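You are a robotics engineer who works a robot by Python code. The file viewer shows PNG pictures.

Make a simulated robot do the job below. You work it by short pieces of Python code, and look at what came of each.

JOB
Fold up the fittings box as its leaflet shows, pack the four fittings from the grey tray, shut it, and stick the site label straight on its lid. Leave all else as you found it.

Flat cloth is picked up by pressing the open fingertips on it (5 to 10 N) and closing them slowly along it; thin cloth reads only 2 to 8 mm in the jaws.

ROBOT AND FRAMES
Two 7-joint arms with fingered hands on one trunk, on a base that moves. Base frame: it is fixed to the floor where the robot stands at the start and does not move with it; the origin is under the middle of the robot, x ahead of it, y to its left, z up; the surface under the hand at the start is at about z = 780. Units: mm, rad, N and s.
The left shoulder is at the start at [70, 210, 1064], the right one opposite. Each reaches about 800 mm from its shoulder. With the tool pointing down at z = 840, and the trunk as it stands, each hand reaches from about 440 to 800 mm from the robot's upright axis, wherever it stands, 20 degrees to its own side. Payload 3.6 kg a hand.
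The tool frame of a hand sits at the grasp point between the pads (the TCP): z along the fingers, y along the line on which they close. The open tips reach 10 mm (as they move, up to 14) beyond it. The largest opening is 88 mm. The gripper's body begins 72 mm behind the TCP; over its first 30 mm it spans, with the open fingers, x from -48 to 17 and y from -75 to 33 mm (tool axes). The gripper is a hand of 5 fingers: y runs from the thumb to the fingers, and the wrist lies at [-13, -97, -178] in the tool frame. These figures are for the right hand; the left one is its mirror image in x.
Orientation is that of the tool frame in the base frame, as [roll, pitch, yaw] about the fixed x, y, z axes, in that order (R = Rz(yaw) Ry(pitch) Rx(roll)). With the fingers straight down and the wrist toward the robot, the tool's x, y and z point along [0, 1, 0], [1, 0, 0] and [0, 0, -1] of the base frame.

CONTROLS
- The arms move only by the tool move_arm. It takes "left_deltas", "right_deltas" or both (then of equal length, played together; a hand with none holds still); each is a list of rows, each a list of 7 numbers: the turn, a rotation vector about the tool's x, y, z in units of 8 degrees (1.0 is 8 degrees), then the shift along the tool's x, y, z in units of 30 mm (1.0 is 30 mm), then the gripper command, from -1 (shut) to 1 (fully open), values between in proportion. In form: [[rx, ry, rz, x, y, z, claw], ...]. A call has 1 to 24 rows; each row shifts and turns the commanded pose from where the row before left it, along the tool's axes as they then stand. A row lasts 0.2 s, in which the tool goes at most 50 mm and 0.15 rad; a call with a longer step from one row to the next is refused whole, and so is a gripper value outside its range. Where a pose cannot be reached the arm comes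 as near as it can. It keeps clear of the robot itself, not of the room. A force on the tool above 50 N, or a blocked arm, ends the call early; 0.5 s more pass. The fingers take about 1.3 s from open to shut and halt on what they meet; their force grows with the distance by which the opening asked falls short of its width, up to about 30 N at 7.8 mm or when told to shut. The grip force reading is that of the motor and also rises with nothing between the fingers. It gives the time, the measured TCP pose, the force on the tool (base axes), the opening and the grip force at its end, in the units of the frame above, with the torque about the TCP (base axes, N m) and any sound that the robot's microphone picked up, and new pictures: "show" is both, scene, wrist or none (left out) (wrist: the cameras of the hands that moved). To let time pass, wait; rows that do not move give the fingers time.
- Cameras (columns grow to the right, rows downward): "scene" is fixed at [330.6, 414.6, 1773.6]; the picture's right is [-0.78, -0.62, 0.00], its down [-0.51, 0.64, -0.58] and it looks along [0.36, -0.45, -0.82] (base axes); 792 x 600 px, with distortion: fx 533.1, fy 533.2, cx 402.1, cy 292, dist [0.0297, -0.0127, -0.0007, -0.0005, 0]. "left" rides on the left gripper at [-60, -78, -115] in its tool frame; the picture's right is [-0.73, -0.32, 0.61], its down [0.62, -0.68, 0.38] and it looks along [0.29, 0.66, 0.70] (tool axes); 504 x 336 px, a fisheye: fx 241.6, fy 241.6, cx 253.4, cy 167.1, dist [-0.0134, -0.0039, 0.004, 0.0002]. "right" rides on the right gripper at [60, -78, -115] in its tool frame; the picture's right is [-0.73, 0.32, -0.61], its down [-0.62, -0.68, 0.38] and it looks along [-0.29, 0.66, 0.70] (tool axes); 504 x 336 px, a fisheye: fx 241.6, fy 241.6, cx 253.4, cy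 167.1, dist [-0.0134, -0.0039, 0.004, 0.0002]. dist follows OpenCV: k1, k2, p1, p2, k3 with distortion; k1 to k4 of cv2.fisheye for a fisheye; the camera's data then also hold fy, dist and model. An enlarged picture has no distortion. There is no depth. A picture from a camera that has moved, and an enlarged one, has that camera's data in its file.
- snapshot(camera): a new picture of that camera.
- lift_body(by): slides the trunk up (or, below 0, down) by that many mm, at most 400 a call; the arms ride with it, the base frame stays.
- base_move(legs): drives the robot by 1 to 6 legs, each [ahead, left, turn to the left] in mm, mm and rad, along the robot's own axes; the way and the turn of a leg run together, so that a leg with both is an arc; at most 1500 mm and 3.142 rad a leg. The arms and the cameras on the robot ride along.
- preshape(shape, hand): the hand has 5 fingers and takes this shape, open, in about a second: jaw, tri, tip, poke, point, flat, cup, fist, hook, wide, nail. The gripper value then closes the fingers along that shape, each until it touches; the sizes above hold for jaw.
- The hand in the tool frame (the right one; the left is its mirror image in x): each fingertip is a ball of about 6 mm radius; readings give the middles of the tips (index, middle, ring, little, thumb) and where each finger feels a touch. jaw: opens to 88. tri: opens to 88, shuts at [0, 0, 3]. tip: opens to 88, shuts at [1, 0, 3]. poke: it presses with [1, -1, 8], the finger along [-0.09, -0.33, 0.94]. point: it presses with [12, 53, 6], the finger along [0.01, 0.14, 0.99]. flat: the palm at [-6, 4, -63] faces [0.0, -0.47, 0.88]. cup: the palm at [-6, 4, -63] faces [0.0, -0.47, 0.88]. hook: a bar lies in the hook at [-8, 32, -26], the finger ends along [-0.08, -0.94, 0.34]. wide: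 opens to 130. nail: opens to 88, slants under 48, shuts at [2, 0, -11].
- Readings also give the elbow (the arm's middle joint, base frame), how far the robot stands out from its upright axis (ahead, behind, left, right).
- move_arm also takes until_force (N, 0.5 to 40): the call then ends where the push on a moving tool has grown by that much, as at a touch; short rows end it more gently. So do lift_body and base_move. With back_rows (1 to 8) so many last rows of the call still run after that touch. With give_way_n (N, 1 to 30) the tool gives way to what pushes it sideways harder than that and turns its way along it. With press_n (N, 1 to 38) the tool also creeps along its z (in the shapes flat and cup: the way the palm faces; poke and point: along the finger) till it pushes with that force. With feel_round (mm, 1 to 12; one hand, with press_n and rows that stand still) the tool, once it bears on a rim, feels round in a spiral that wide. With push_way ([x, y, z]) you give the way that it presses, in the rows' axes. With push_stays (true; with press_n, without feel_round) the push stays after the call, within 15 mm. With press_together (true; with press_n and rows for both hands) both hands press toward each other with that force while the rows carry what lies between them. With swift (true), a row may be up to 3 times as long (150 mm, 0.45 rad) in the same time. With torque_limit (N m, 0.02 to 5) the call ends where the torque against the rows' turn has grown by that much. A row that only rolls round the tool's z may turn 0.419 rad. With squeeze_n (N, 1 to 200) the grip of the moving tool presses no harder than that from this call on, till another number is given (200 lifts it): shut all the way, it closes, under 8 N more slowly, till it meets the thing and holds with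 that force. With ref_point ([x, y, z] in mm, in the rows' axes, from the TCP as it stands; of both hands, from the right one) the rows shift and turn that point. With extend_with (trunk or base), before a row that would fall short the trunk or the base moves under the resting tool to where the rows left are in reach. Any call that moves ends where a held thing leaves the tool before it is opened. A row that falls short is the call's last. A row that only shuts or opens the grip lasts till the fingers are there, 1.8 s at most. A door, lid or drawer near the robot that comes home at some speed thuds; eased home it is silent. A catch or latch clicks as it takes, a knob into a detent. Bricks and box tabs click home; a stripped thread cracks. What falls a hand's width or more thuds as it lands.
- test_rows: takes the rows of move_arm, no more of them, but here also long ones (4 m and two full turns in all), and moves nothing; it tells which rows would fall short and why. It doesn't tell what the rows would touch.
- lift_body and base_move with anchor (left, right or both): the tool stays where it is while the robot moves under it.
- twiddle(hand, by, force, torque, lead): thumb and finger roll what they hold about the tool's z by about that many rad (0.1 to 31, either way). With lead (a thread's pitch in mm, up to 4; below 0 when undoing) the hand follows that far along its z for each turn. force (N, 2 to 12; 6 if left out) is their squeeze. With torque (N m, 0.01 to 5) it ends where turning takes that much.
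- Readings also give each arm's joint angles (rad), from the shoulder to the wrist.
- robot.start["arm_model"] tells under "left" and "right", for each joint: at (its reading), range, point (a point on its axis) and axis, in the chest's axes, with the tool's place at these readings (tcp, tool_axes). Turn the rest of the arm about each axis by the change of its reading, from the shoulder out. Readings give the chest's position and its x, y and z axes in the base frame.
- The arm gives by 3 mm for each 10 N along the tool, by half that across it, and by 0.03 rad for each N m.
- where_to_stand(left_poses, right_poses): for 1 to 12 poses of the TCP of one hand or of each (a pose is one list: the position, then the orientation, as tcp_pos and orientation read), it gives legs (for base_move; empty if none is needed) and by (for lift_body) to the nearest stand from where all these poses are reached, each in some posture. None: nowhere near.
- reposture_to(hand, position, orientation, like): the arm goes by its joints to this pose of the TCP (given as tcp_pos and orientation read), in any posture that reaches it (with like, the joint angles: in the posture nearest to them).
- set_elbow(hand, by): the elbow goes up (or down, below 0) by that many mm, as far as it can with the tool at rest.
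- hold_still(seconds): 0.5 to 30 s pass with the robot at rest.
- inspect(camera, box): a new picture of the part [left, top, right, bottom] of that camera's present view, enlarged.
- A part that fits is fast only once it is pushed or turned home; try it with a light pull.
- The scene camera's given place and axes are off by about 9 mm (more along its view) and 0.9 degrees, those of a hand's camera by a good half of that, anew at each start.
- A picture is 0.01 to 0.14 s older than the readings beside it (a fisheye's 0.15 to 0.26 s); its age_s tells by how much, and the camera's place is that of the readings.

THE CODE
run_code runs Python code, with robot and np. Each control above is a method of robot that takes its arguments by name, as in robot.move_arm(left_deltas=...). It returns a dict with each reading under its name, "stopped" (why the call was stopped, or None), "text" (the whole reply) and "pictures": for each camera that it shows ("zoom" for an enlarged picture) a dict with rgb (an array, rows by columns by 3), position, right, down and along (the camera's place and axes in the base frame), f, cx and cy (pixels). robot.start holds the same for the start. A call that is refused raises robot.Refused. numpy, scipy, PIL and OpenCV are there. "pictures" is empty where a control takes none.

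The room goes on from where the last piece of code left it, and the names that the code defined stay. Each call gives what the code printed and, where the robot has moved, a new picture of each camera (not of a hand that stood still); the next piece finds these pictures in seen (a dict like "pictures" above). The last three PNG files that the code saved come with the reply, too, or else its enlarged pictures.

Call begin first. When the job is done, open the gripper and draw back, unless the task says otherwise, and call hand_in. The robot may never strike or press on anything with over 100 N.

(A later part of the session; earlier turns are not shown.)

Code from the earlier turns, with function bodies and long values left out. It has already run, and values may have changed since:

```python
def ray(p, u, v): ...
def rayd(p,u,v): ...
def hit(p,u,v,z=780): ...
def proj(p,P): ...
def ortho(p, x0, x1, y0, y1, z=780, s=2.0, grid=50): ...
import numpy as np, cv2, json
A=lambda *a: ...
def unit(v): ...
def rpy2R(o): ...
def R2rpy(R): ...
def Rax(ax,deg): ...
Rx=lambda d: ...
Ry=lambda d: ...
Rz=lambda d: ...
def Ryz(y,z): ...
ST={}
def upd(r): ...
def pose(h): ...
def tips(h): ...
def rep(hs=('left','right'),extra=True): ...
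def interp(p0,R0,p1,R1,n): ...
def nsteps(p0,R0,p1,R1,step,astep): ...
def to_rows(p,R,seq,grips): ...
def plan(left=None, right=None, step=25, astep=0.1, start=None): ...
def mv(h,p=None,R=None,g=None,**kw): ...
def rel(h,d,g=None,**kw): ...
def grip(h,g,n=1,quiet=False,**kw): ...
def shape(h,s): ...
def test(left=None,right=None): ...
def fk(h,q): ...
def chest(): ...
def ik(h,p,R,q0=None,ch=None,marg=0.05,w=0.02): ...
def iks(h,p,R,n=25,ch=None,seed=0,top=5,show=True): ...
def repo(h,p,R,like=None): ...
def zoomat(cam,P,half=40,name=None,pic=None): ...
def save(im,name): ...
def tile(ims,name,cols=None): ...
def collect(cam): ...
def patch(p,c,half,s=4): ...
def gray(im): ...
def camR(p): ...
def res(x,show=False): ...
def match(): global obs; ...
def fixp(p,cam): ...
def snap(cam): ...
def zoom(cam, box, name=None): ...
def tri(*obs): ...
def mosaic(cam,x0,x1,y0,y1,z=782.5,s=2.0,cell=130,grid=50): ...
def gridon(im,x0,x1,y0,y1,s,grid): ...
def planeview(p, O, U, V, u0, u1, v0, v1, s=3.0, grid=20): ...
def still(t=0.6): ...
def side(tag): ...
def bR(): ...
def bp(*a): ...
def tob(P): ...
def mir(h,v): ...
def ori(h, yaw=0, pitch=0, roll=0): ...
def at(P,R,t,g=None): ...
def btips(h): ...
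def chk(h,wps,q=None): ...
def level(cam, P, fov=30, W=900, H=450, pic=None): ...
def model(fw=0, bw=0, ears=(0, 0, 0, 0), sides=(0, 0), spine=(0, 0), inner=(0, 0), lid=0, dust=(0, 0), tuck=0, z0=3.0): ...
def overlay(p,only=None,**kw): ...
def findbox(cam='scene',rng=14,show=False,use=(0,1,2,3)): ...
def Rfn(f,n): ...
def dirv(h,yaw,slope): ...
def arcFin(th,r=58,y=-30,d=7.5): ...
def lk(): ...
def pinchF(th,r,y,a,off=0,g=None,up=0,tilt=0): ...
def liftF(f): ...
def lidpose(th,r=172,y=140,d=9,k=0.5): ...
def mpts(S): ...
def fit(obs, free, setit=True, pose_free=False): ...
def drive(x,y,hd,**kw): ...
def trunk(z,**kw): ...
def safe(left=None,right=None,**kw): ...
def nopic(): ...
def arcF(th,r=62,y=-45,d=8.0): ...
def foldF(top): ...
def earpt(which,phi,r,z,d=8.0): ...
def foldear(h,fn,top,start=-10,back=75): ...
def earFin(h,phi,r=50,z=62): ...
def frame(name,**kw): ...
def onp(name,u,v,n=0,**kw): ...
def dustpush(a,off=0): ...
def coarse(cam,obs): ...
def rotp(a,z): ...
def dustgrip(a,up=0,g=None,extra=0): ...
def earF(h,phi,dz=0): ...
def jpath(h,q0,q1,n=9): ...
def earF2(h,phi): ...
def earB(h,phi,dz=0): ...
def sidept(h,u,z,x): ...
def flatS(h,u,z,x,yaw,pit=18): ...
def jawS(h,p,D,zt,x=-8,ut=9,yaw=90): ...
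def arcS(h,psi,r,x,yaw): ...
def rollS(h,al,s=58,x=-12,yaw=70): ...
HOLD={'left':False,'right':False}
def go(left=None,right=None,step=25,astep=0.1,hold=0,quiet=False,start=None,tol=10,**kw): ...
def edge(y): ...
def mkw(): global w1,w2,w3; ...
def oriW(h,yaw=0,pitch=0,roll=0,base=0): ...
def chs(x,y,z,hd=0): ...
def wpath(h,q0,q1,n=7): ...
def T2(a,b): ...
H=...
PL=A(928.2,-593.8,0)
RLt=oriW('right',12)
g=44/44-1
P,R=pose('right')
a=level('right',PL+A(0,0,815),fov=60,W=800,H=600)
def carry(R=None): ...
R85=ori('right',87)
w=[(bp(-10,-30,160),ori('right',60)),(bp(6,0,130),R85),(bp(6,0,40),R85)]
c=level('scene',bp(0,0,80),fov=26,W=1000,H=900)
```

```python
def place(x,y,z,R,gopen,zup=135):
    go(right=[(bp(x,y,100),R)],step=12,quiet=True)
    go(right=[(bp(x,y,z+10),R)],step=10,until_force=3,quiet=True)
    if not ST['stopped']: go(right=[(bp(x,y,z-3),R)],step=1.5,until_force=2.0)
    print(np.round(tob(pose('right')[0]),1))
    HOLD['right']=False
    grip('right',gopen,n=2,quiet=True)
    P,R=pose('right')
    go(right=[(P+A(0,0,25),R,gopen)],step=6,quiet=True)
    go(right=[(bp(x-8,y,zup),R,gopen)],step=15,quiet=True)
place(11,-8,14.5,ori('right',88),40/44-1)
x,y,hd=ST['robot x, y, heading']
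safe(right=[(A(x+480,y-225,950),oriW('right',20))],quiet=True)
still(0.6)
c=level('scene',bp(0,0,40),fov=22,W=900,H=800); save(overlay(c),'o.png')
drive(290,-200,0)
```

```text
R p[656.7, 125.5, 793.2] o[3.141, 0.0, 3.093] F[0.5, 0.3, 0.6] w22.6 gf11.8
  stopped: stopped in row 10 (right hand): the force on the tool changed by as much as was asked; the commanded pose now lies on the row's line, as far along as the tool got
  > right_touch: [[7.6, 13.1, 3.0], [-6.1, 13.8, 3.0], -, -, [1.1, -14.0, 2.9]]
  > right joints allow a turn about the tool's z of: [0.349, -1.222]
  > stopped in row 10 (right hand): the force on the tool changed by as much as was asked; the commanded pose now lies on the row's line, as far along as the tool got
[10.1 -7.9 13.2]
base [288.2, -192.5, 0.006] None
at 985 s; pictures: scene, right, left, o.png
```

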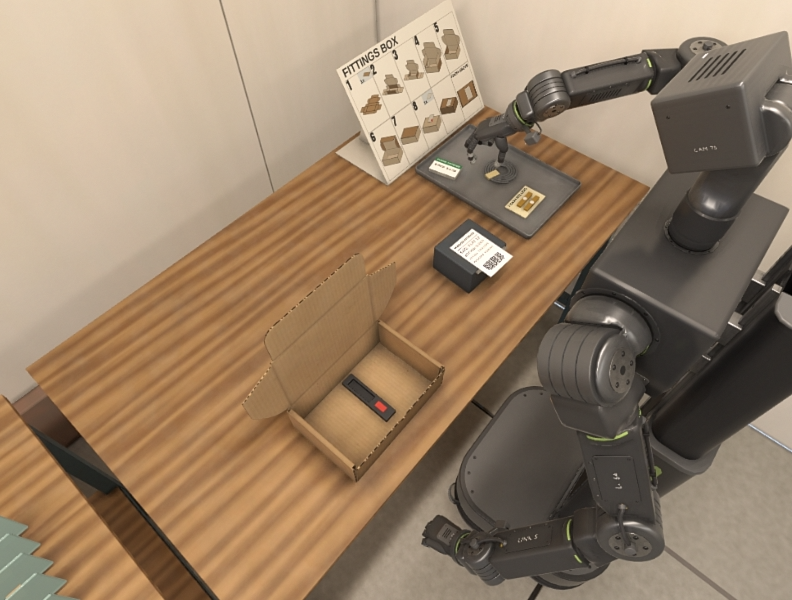

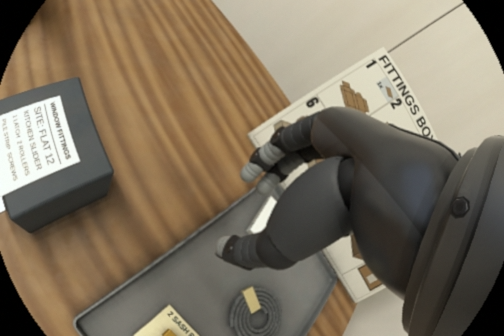

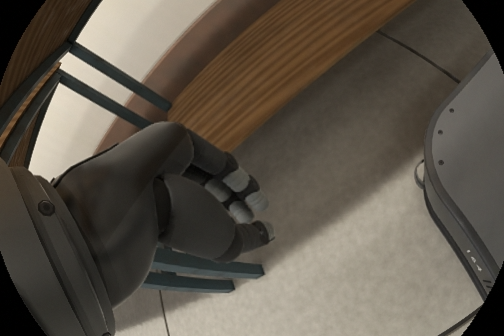

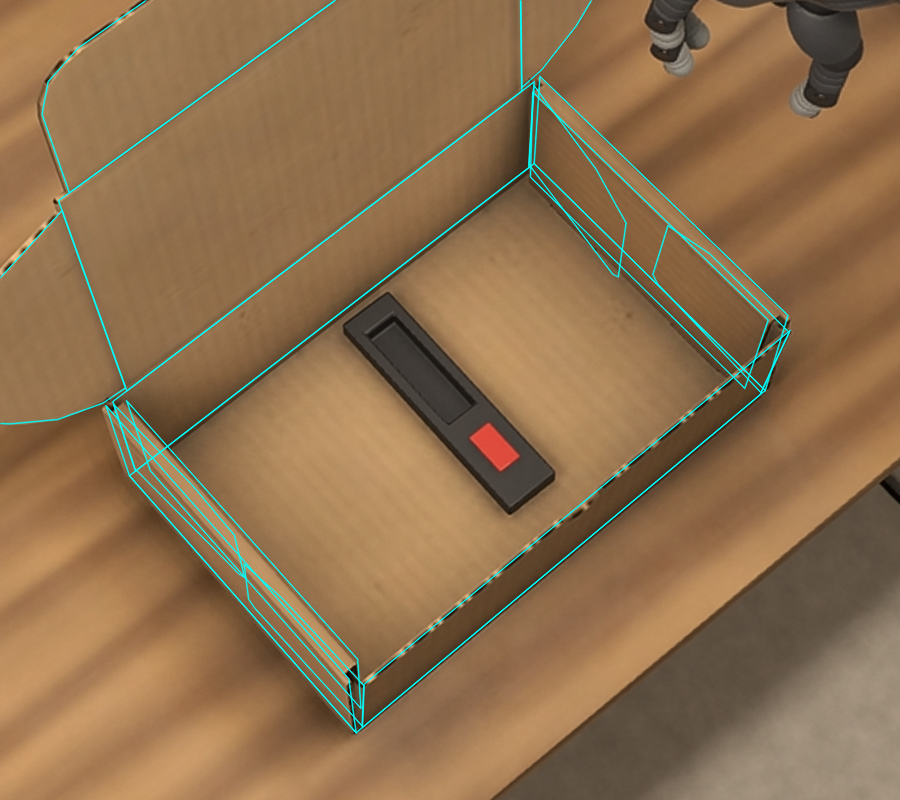

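```python
PC=A(693,-518.6,0); RC=oriW('right',0); g=48/44-1
safe(right=[(PC+A(30,0,900),RC,g),(PC+A(0,0,820),RC,g)],quiet=True)
go(right=[(PC+A(0,0,805),RC,g)],step=5,until_force=3,quiet=True)
go(right=[(PC+A(0,0,794),RC,g)],step=1.5,until_force=2.0)
still(0.5)
print(np.round(tips('right'),1))
a=level('right',PC+A(0,0,795),fov=60,W=800,H=600); c=level('scene',PC+A(0,0,800),fov=9,W=800,H=600)
tile([a['rgb'],c['rgb']],'o.png')
```

```text
R p[692.7, -518.5, 797.0] o[3.14, 0.0, 1.567] F[0.8, -1.0, 1.7] w48.7 gf0.0
  stopped: stopped in row 8 (right hand): the force on the tool changed by as much as was asked; the commanded pose now lies on the row's line, as far along as the tool got
  > right_touch: [-, [-9.7, 30.5, 10.2], -, -, -]
  > right joints allow a turn about the tool's z of: [0.698, -0.349]
  > stopped in row 8 (right hand): the force on the tool changed by as much as was asked; the commanded pose now lies on the row's line, as far along as the tool got
[[ 722.3 -510.7  794.7]
 [ 722.7 -525.6  793.6]
 [ 685.9 -539.8  843.1]
 [ 685.2 -548.9  849.3]
 [ 662.7 -518.6  794.4]]
at 993 s; pictures: scene, right, o.png
```

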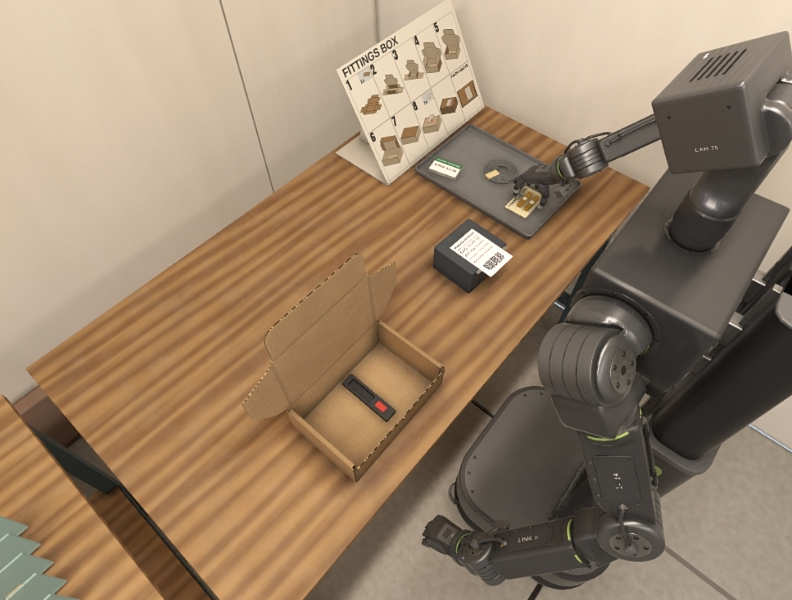

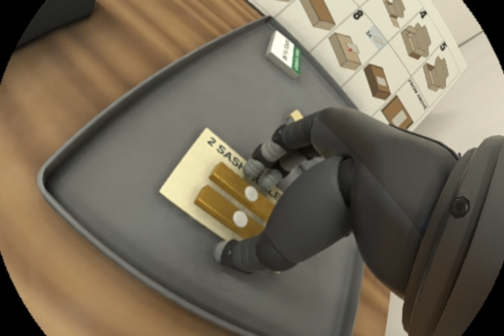

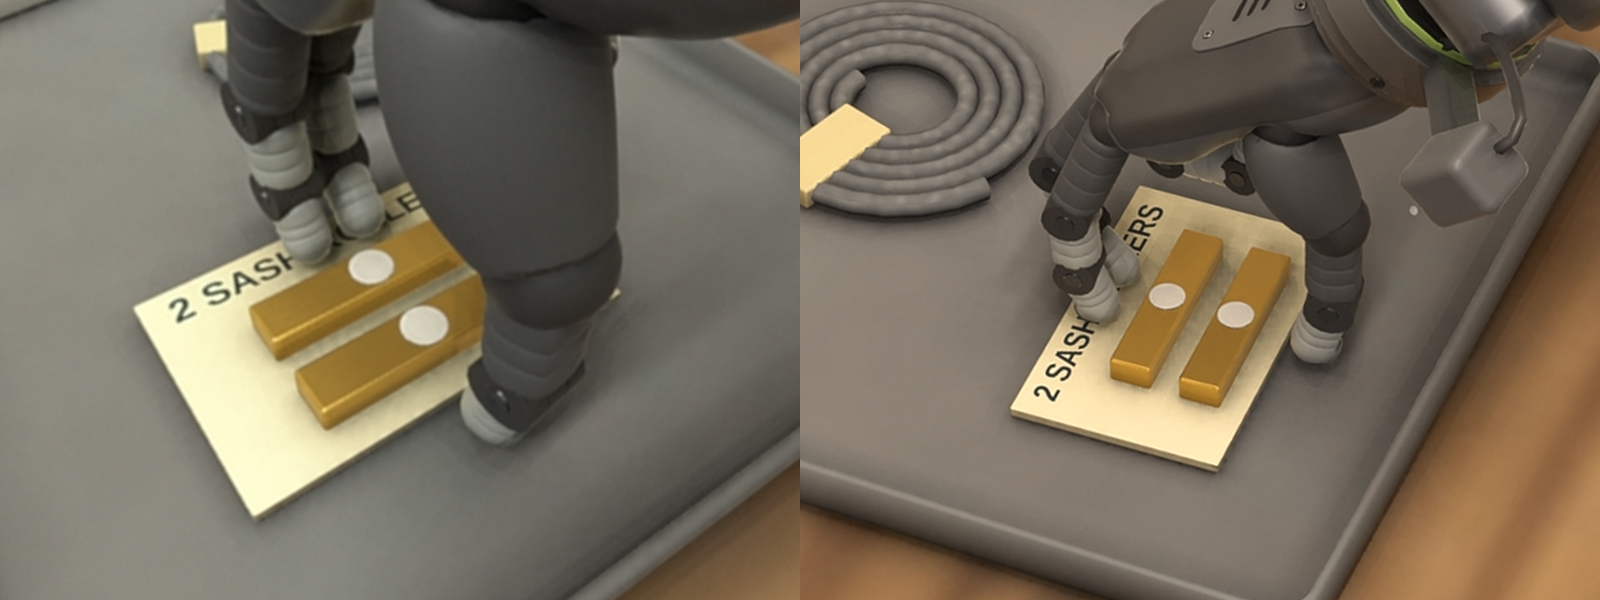

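```python
go(right=[(PC+A(0,0,797.7),RC,g)],quiet=True)
grip('right',-1,n=3,squeeze_n=12)
HOLD['right']=True
P,R=pose('right')
go(right=[(P+A(0,0,20),R,-1)],step=4)
still(0.6); print(np.round(tips('right'),1)); rep(('right',))
a=level('right',PC+A(0,0,810),fov=60,W=800,H=600); c=level('scene',PC+A(0,0,810),fov=9,W=800,H=600)
tile([a['rgb'],c['rgb']],'o.png')
```

```text
R p[694.3, -518.8, 797.4] o[3.14, 0.0, 1.575] F[0.1, -0.3, 0.1] w25.2 gf11.9
  > left_mean force: [-0.02, -0.02, -0.16]
  > right_mean force: [0.2, 0.08, 0.07]
  > right_touch: [[6.8, 14.6, 3.3], [-8.2, 13.9, 3.1], -, -, [0.1, -18.1, 3.3]]
  > right joints allow a turn about the tool's z of: [0.698, -0.349]
R p[693.0, -518.3, 810.9] o[3.14, 0.0, 1.575] F[0.6, -0.6, 0.0] w4.3 gf0.1
  stopped: stopped in row 5 (right hand): the held thing left the tool; the commanded pose is now the measured one
  > right joints allow a turn about the tool's z of: [0.698, -0.349]
  > stopped in row 5 (right hand): the held thing left the tool; the commanded pose is now the measured one
[[ 696.  -510.6  808.5]
 [ 695.2 -526.8  807.3]
 [ 687.2 -539.5  859.5]
 [ 685.7 -548.1  863.7]
 [ 691.4 -517.9  809.1]]
R p[693.0, -518.3, 810.9] o[3.14, 0.0, 1.575] F[-0.4, -0.4, -0.9] w0.2 gf12.0
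  > left_mean force: [0.15, -0.21, 0.24]
  > right_mean force: [-0.06, -0.27, 0.21]
at 998 s; pictures: scene, right, o.png
```

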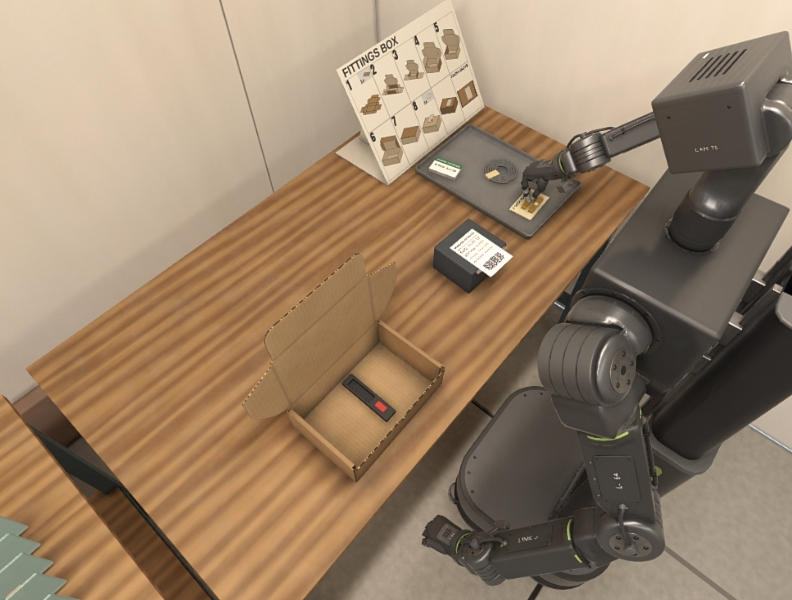

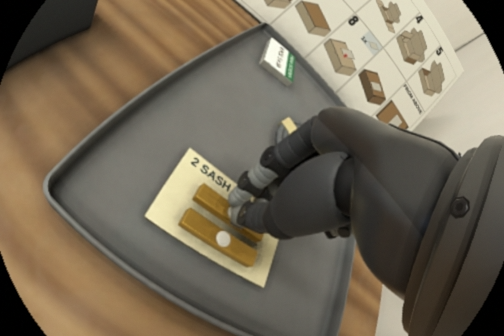

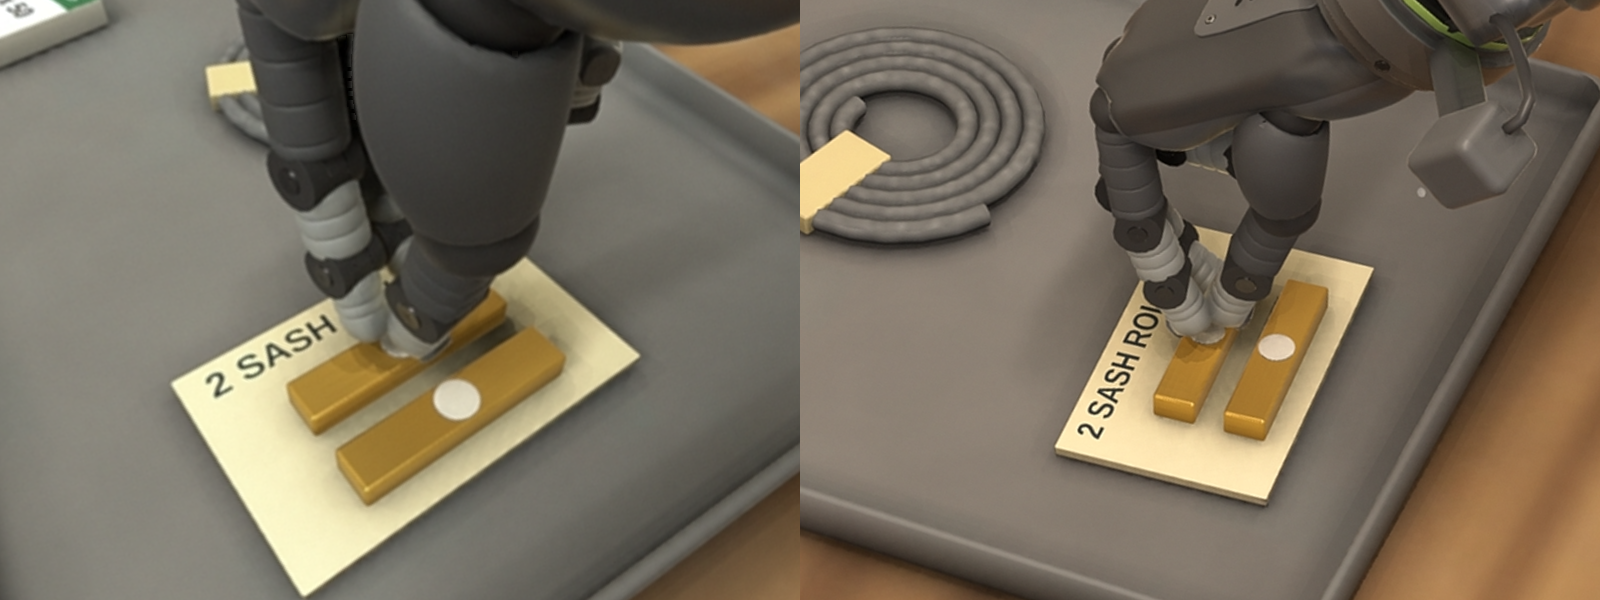

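```python
HOLD['right']=False
go(right=[(PC+A(0,-15,850),RC,-0.8)],quiet=True)
shape('right','nail')
g=42/44-1
grip('right',g,n=2)
still(0.6)
print(ST['right_fingertips'])
a=snap('right'); z=zoomat('right',PC+A(-10,0,790),half=70,pic=a)
save(ortho(z,630,750,-590,-450,796,6,10),'m.png')
```

```text
R p[691.8, -533.1, 850.4] o[3.14, 0.0, 1.575] F[0.1, 0.6, 1.2] w43.1 gf0.1
  > left_mean force: [-0.03, -0.22, 0.01]
  > right_mean force: [-0.15, -0.09, -0.01]
  > right joints allow a turn about the tool's z of: [0.698, -2.618]
[[1.4, 27.1, -11.6], [-8.2, -3.5, -39.6], [-20.7, -5.9, -46.5], [-29.9, -5.3, -53.0], [-0.3, -28.3, -12.0]]
at 1002 s; pictures: scene, right, m.png
```

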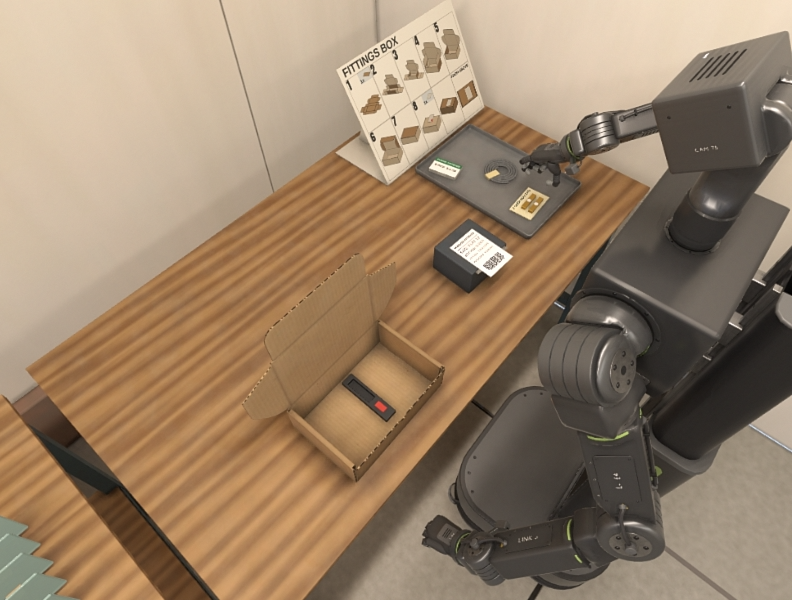

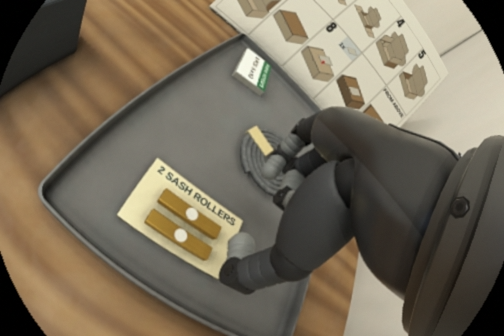

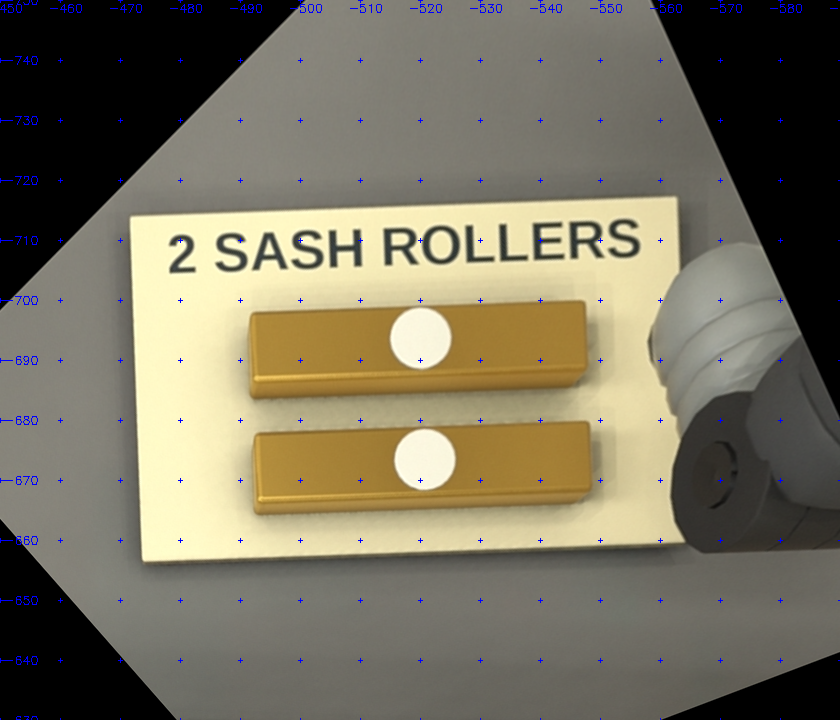

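```python
PC=A(684.5,-520.4,0); RC=oriW('right',2); g=41/44-1
go(right=[(PC+A(0,0,810),RC,g)],quiet=True)
go(right=[(PC+A(0,0,788),RC,g)],step=4,until_force=2.5)
grip('right',g,n=5,press_n=3)
print(np.round(tips('right'),1))
grip('right',-1,n=6,squeeze_n=8,press_n=3)
print(np.round(tips('right'),1))
a=level('right',PC+A(0,0,795),fov=60,W=800,H=600); c=level('scene',PC+A(0,0,800),fov=9,W=800,H=600)
tile([a['rgb'],c['rgb']],'o.png')
```

```text
R p[682.8, -518.8, 788.3] o[-3.137, 0.002, 1.602] F[-1.0, -0.5, -0.7] w41.7 gf0.0
  > right joints allow a turn about the tool's z of: [0.698, -0.349]
R p[685.0, -520.0, 783.0] o[-3.137, 0.002, 1.602] F[0.6, 0.7, -0.3] w41.7 gf0.1
  > left_mean force: [-0.2, -0.02, 0.13]
  > right_mean force: [-0.08, 0.05, -0.21]
  > right joints allow a turn about the tool's z of: [0.698, -0.349]
[[ 711.2 -518.5  794. ]
 [ 681.4 -527.9  823.1]
 [ 680.  -540.8  829.6]
 [ 680.9 -549.9  836.1]
 [ 657.9 -522.1  794.1]]
R p[684.5, -520.0, 782.6] o[-3.138, 0.002, 1.602] F[-0.7, -0.2, 3.5] w27.4 gf7.5
  > left_mean force: [0.12, -0.17, -0.2]
  > right_mean force: [-0.83, -0.46, 3.4]
  > right_touch: [[1.2, 15.7, -8.9], -, -, -, [0.2, -17.0, -9.0]]
  > right joints allow a turn about the tool's z of: [0.698, -0.349]
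[[ 703.2 -517.5  793.5]
 [ 683.2 -526.7  831.4]
 [ 680.3 -541.   837.8]
 [ 680.6 -551.1  841.7]
 [ 663.1 -519.9  793.4]]
at 1009 s; pictures: scene, right, o.png
```

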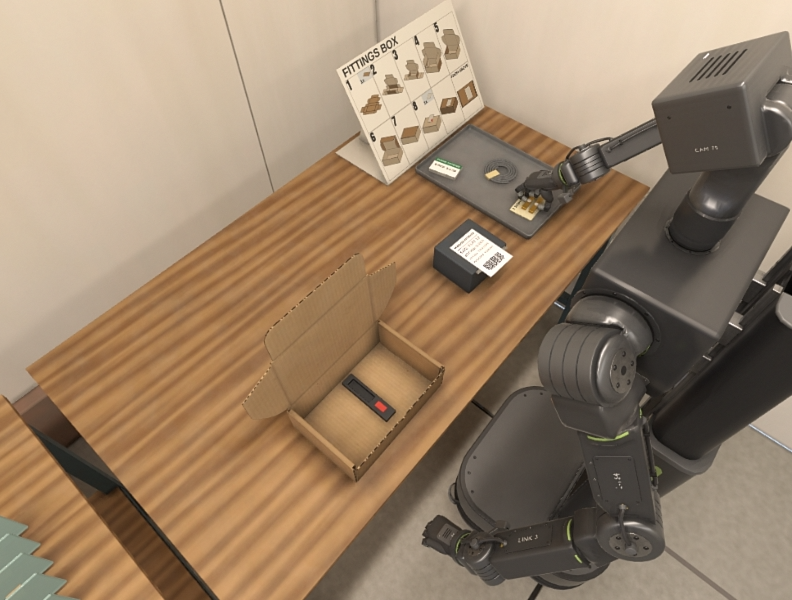

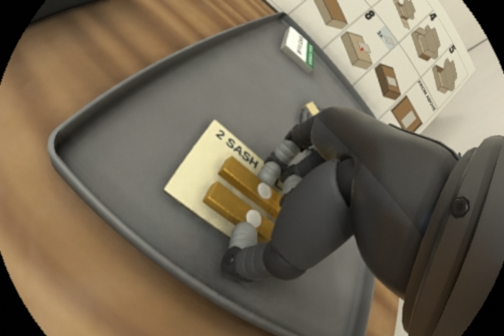

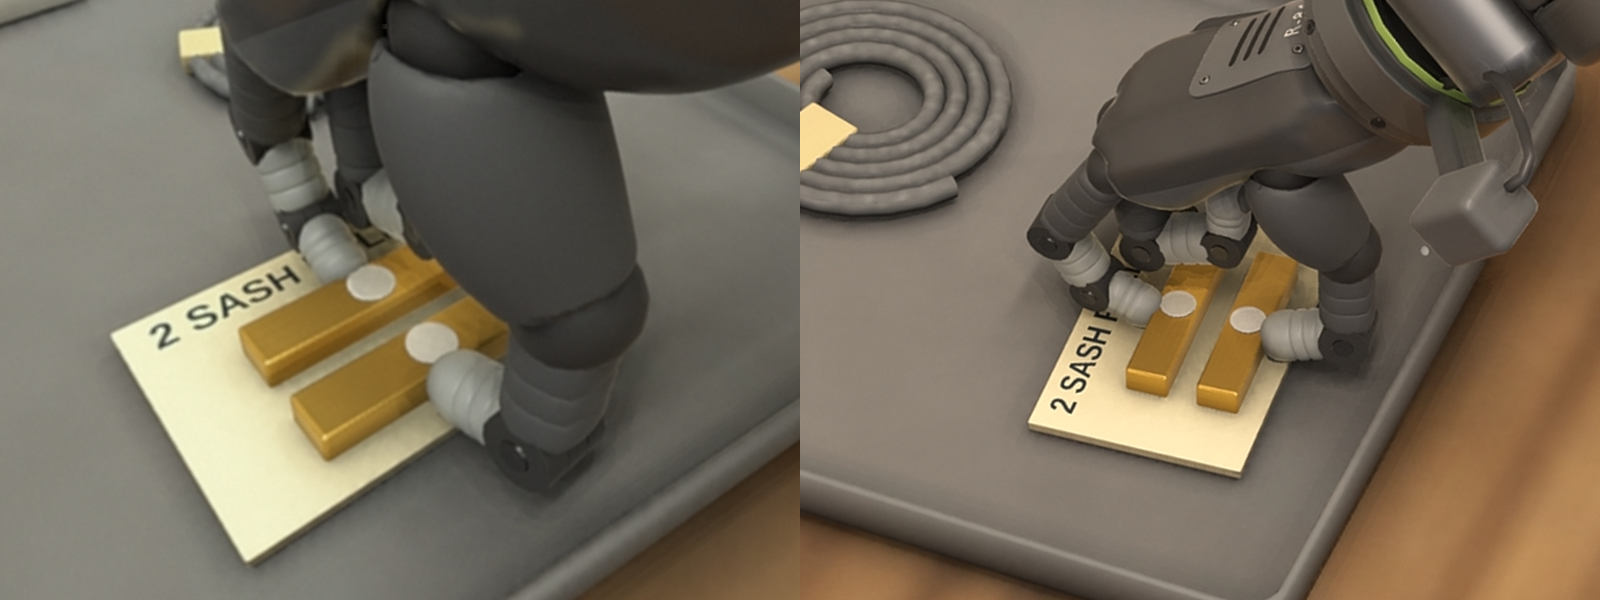

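```python
HOLD['right']=True
P,R=pose('right')
go(right=[(P+A(0,0,20),R,-1)],step=4)
still(1.5); print(np.round(tips('right'),1)); rep(('right',))
a=level('right',PC+A(0,0,810),fov=60,W=800,H=600); c=level('scene',PC+A(0,0,810),fov=9,W=800,H=600)
tile([a['rgb'],c['rgb']],'o.png')
```

```text
R p[683.3, -519.4, 801.1] o[-3.137, 0.002, 1.602] F[0.1, 0.6, -0.7] w27.0 gf7.9
  > right_touch: [[0.6, 14.8, -10.0], -, -, -, [1.0, -16.7, -10.7]]
  > right joints allow a turn about the tool's z of: [0.698, -0.349]
[[ 702.2 -516.9  812.1]
 [ 681.3 -526.1  851.1]
 [ 679.3 -540.4  856.4]
 [ 679.6 -550.5  860.3]
 [ 662.3 -518.1  812.8]]
R p[683.5, -519.4, 801.2] o[-3.137, 0.002, 1.602] F[0.7, 0.7, -0.5] w27.0 gf7.4
  > left_mean force: [-0.01, -0.16, 0.08]
  > right_mean force: [0.14, -0.04, -0.49]
  > right_touch: [[0.6, 15.6, -9.0], -, -, -, [1.5, -16.3, -9.3]]
at 1012 s; pictures: scene, right, o.png
```

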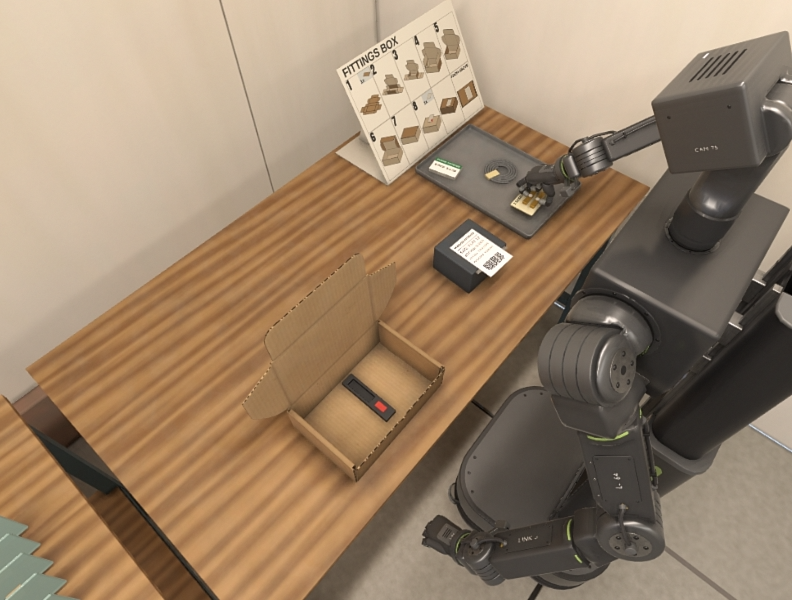

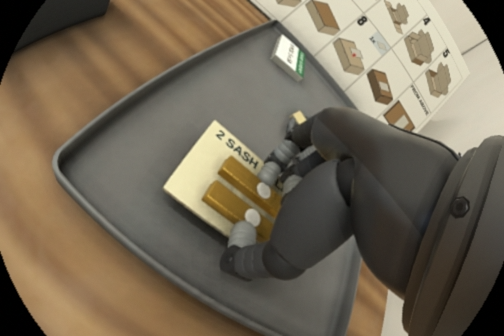

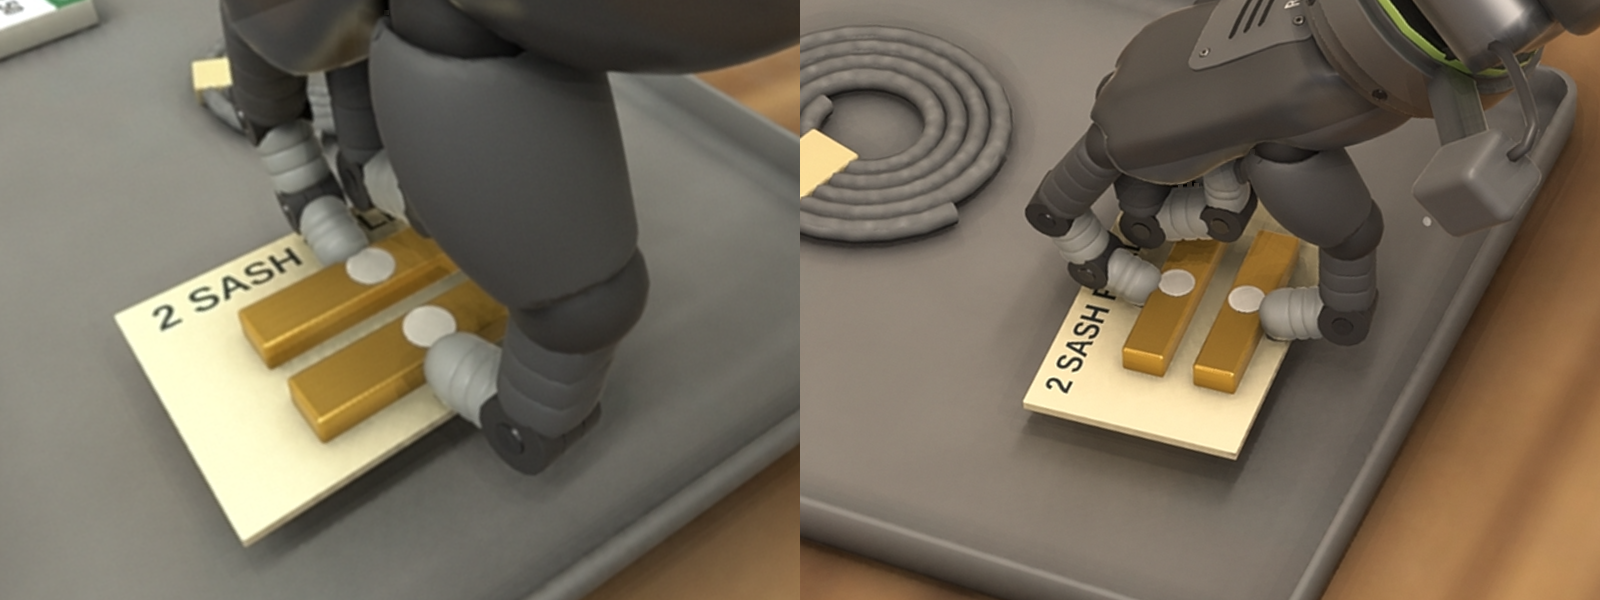

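```python
P,R=pose('right')
safe(right=[(A(720,-510,880),R),(A(768,-420,940),oriW('right',20))],step=12,quiet=True)
print(ST['stopped'])
drive(150,200,0)
print(ST['right_touch'])
w=[(bp(-10,-20,150),ori('right',60)),(bp(8,42,120),ori('right',88))]
safe(right=w,step=12)
still(0.6)
c=level('scene',bp(0,0,80),fov=26,W=1000,H=900); save(overlay(c),'o.png')
```

```text
None
base [149.1, 209.2, -0.001] None
[[1.0, 15.7, -9.7], None, None, None, [0.2, -16.7, -10.1]]
R p[654.4, 175.1, 901.2] o[3.139, -0.004, 3.094] F[-0.1, 1.0, -0.6] w26.7 gf7.7
  > right_touch: [[1.2, 14.9, -9.5], -, -, -, [1.2, -17.2, -10.4]]
  > right joints allow a turn about the tool's z of: [3.142, -1.047]
at 1024 s; pictures: scene, right, left, o.png
```

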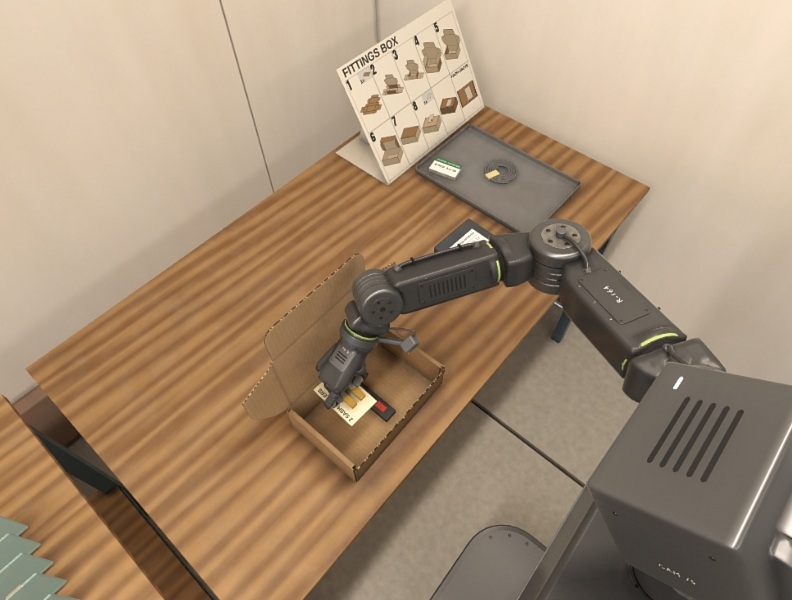

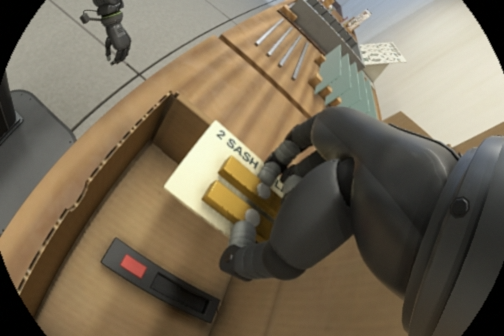

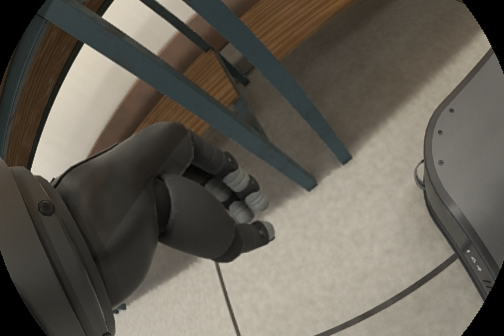

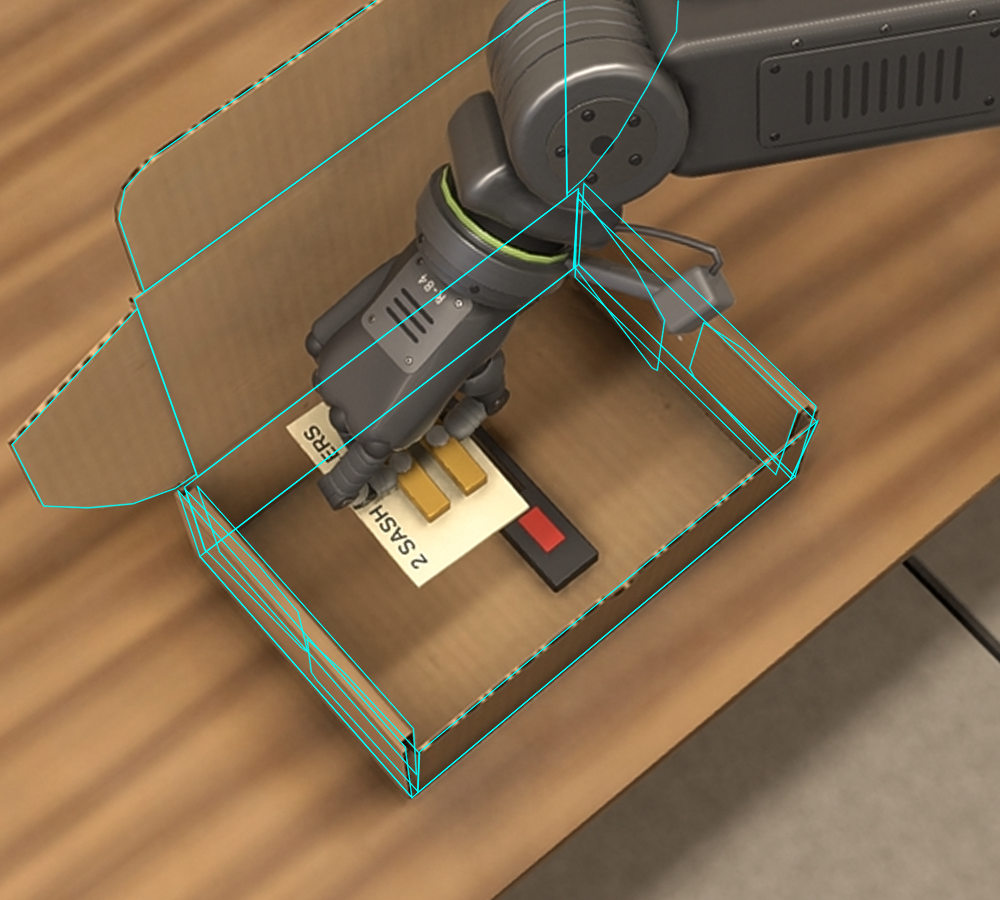

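```python
place(10,58,2.2,ori('right',88),38/44-1)
x,y,hd=ST['robot x, y, heading']
safe(right=[(A(x+480,y-225,950),oriW('right',20))],quiet=True)
still(0.6)
c=level('scene',bp(0,0,40),fov=22,W=900,H=800); save(overlay(c),'o.png')
drive(290,-200,0)
safe(right=[(A(815,-585,880),oriW('right',0))],quiet=True)
still(0.6)
a=snap('right'); z=zoomat('right',A(808,-571,790),half=60,pic=a)
save(ortho(z,750,865,-630,-510,789,7,10),'m.png')
```

```text
R p[658.3, 190.1, 781.9] o[3.137, -0.006, 3.094] F[0.4, 0.4, -1.1] w27.1 gf7.7
  stopped: stopped in row 11 (right hand): the force on the tool changed by as much as was asked; the commanded pose now lies on the row's line, as far along as the tool got
  > right_touch: [[1.0, 15.9, -8.5], -, -, -, [-0.2, -15.5, -9.3]]
  > right joints allow a turn about the tool's z of: [3.142, -0.873]
  > stopped in row 11 (right hand): the force on the tool changed by as much as was asked; the commanded pose now lies on the row's line, as far along as the tool got
[11.  56.7  1.9]
base [287.5, -203.0, 0.002] None
at 1046 s; pictures: scene, right, left, o.png, m.png
```

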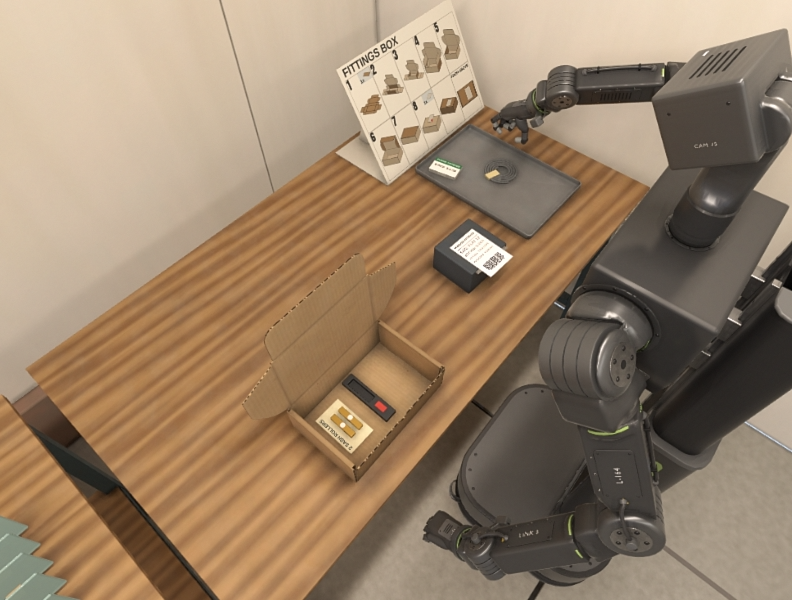

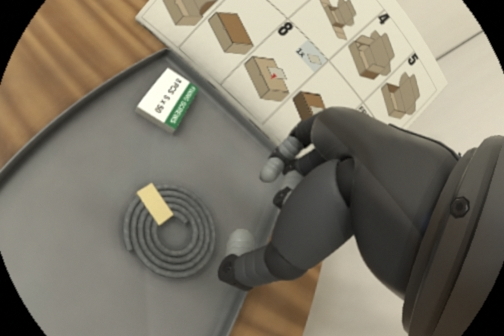

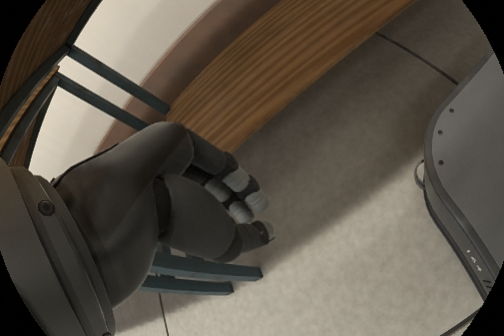

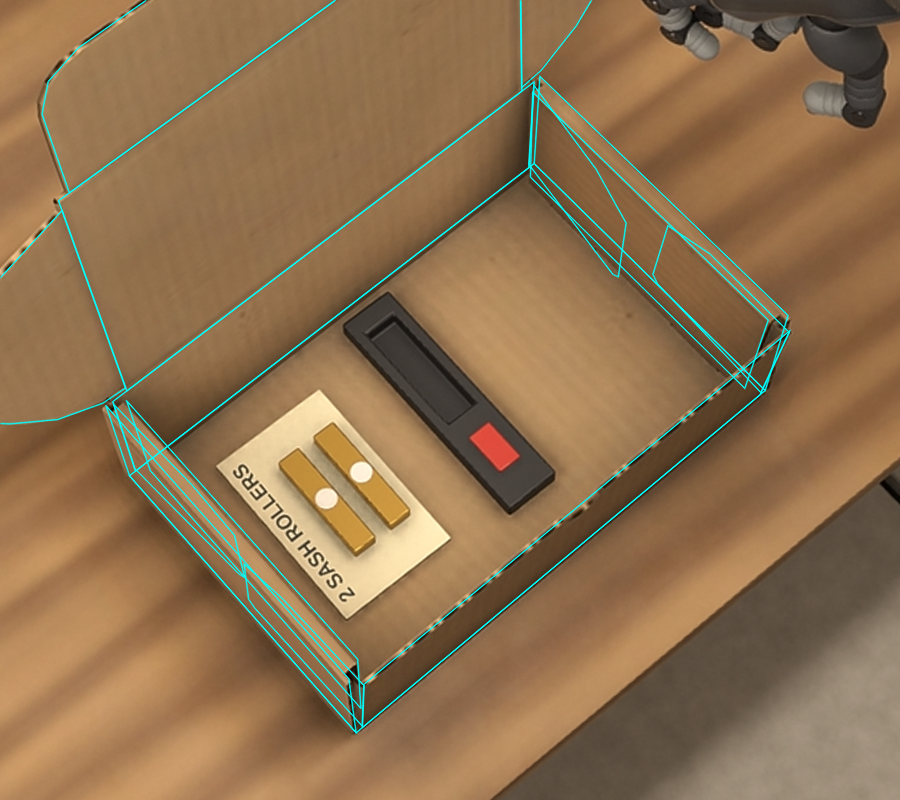

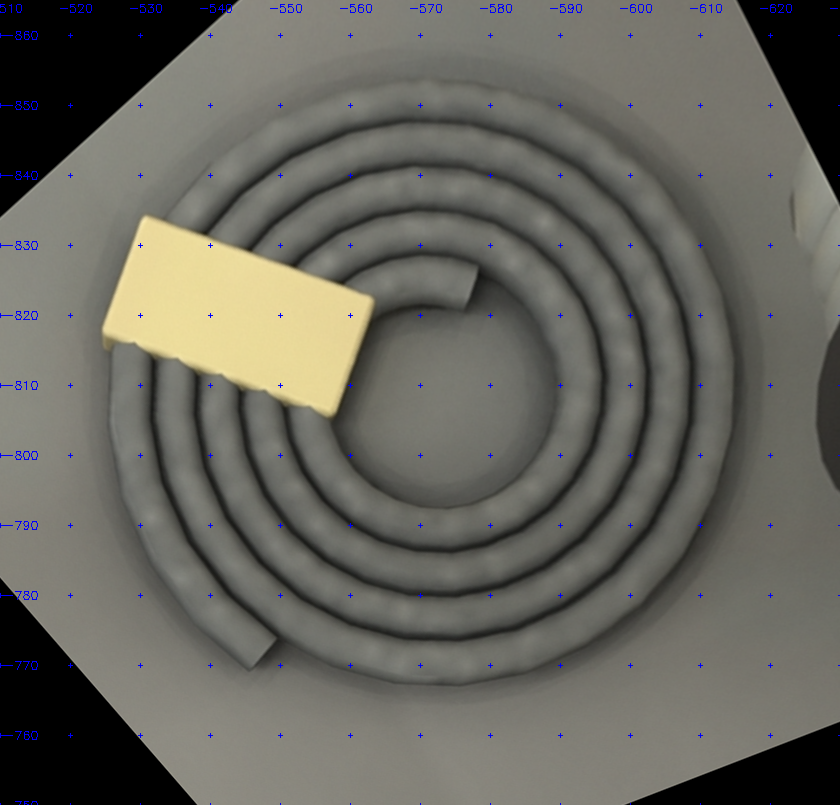

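```python
PK_=A(779.5,-572,0); RC=oriW('right',0); g=34/44-1
go(right=[(PK_+A(0,0,808),RC,g)],quiet=True)
go(right=[(PK_+A(0,0,792),RC,g)],step=4,until_force=2.5,quiet=True)
go(right=[(PK_+A(0,0,778),RC,g)],step=1.5,until_force=2.0)
still(0.5)
print(np.round(tips('right'),1))
a=level('right',PK_+A(15,0,790),fov=60,W=800,H=600); c=level('scene',PK_+A(15,0,795),fov=7,W=800,H=600)
tile([a['rgb'],c['rgb']],'o.png')
```

```text
R p[779.2, -571.9, 779.0] o[3.141, 0.002, 1.571] F[-0.7, 0.3, 0.6] w33.9 gf0.1
  stopped: stopped in row 11 (right hand): the force on the tool changed by as much as was asked; the commanded pose now lies on the row's line, as far along as the tool got
  > right_touch: [[3.8, 20.5, -3.3], -, -, -, -]
  > right joints allow a turn about the tool's z of: [2.443, -0.175]
  > stopped in row 11 (right hand): the force on the tool changed by as much as was asked; the commanded pose now lies on the row's line, as far along as the tool got
[[ 801.4 -571.3  788.8]
 [ 775.7 -578.7  819.1]
 [ 772.2 -593.2  825.5]
 [ 772.2 -602.9  830.9]
 [ 755.2 -570.6  789.7]]
at 1053 s; pictures: scene, right, o.png
```

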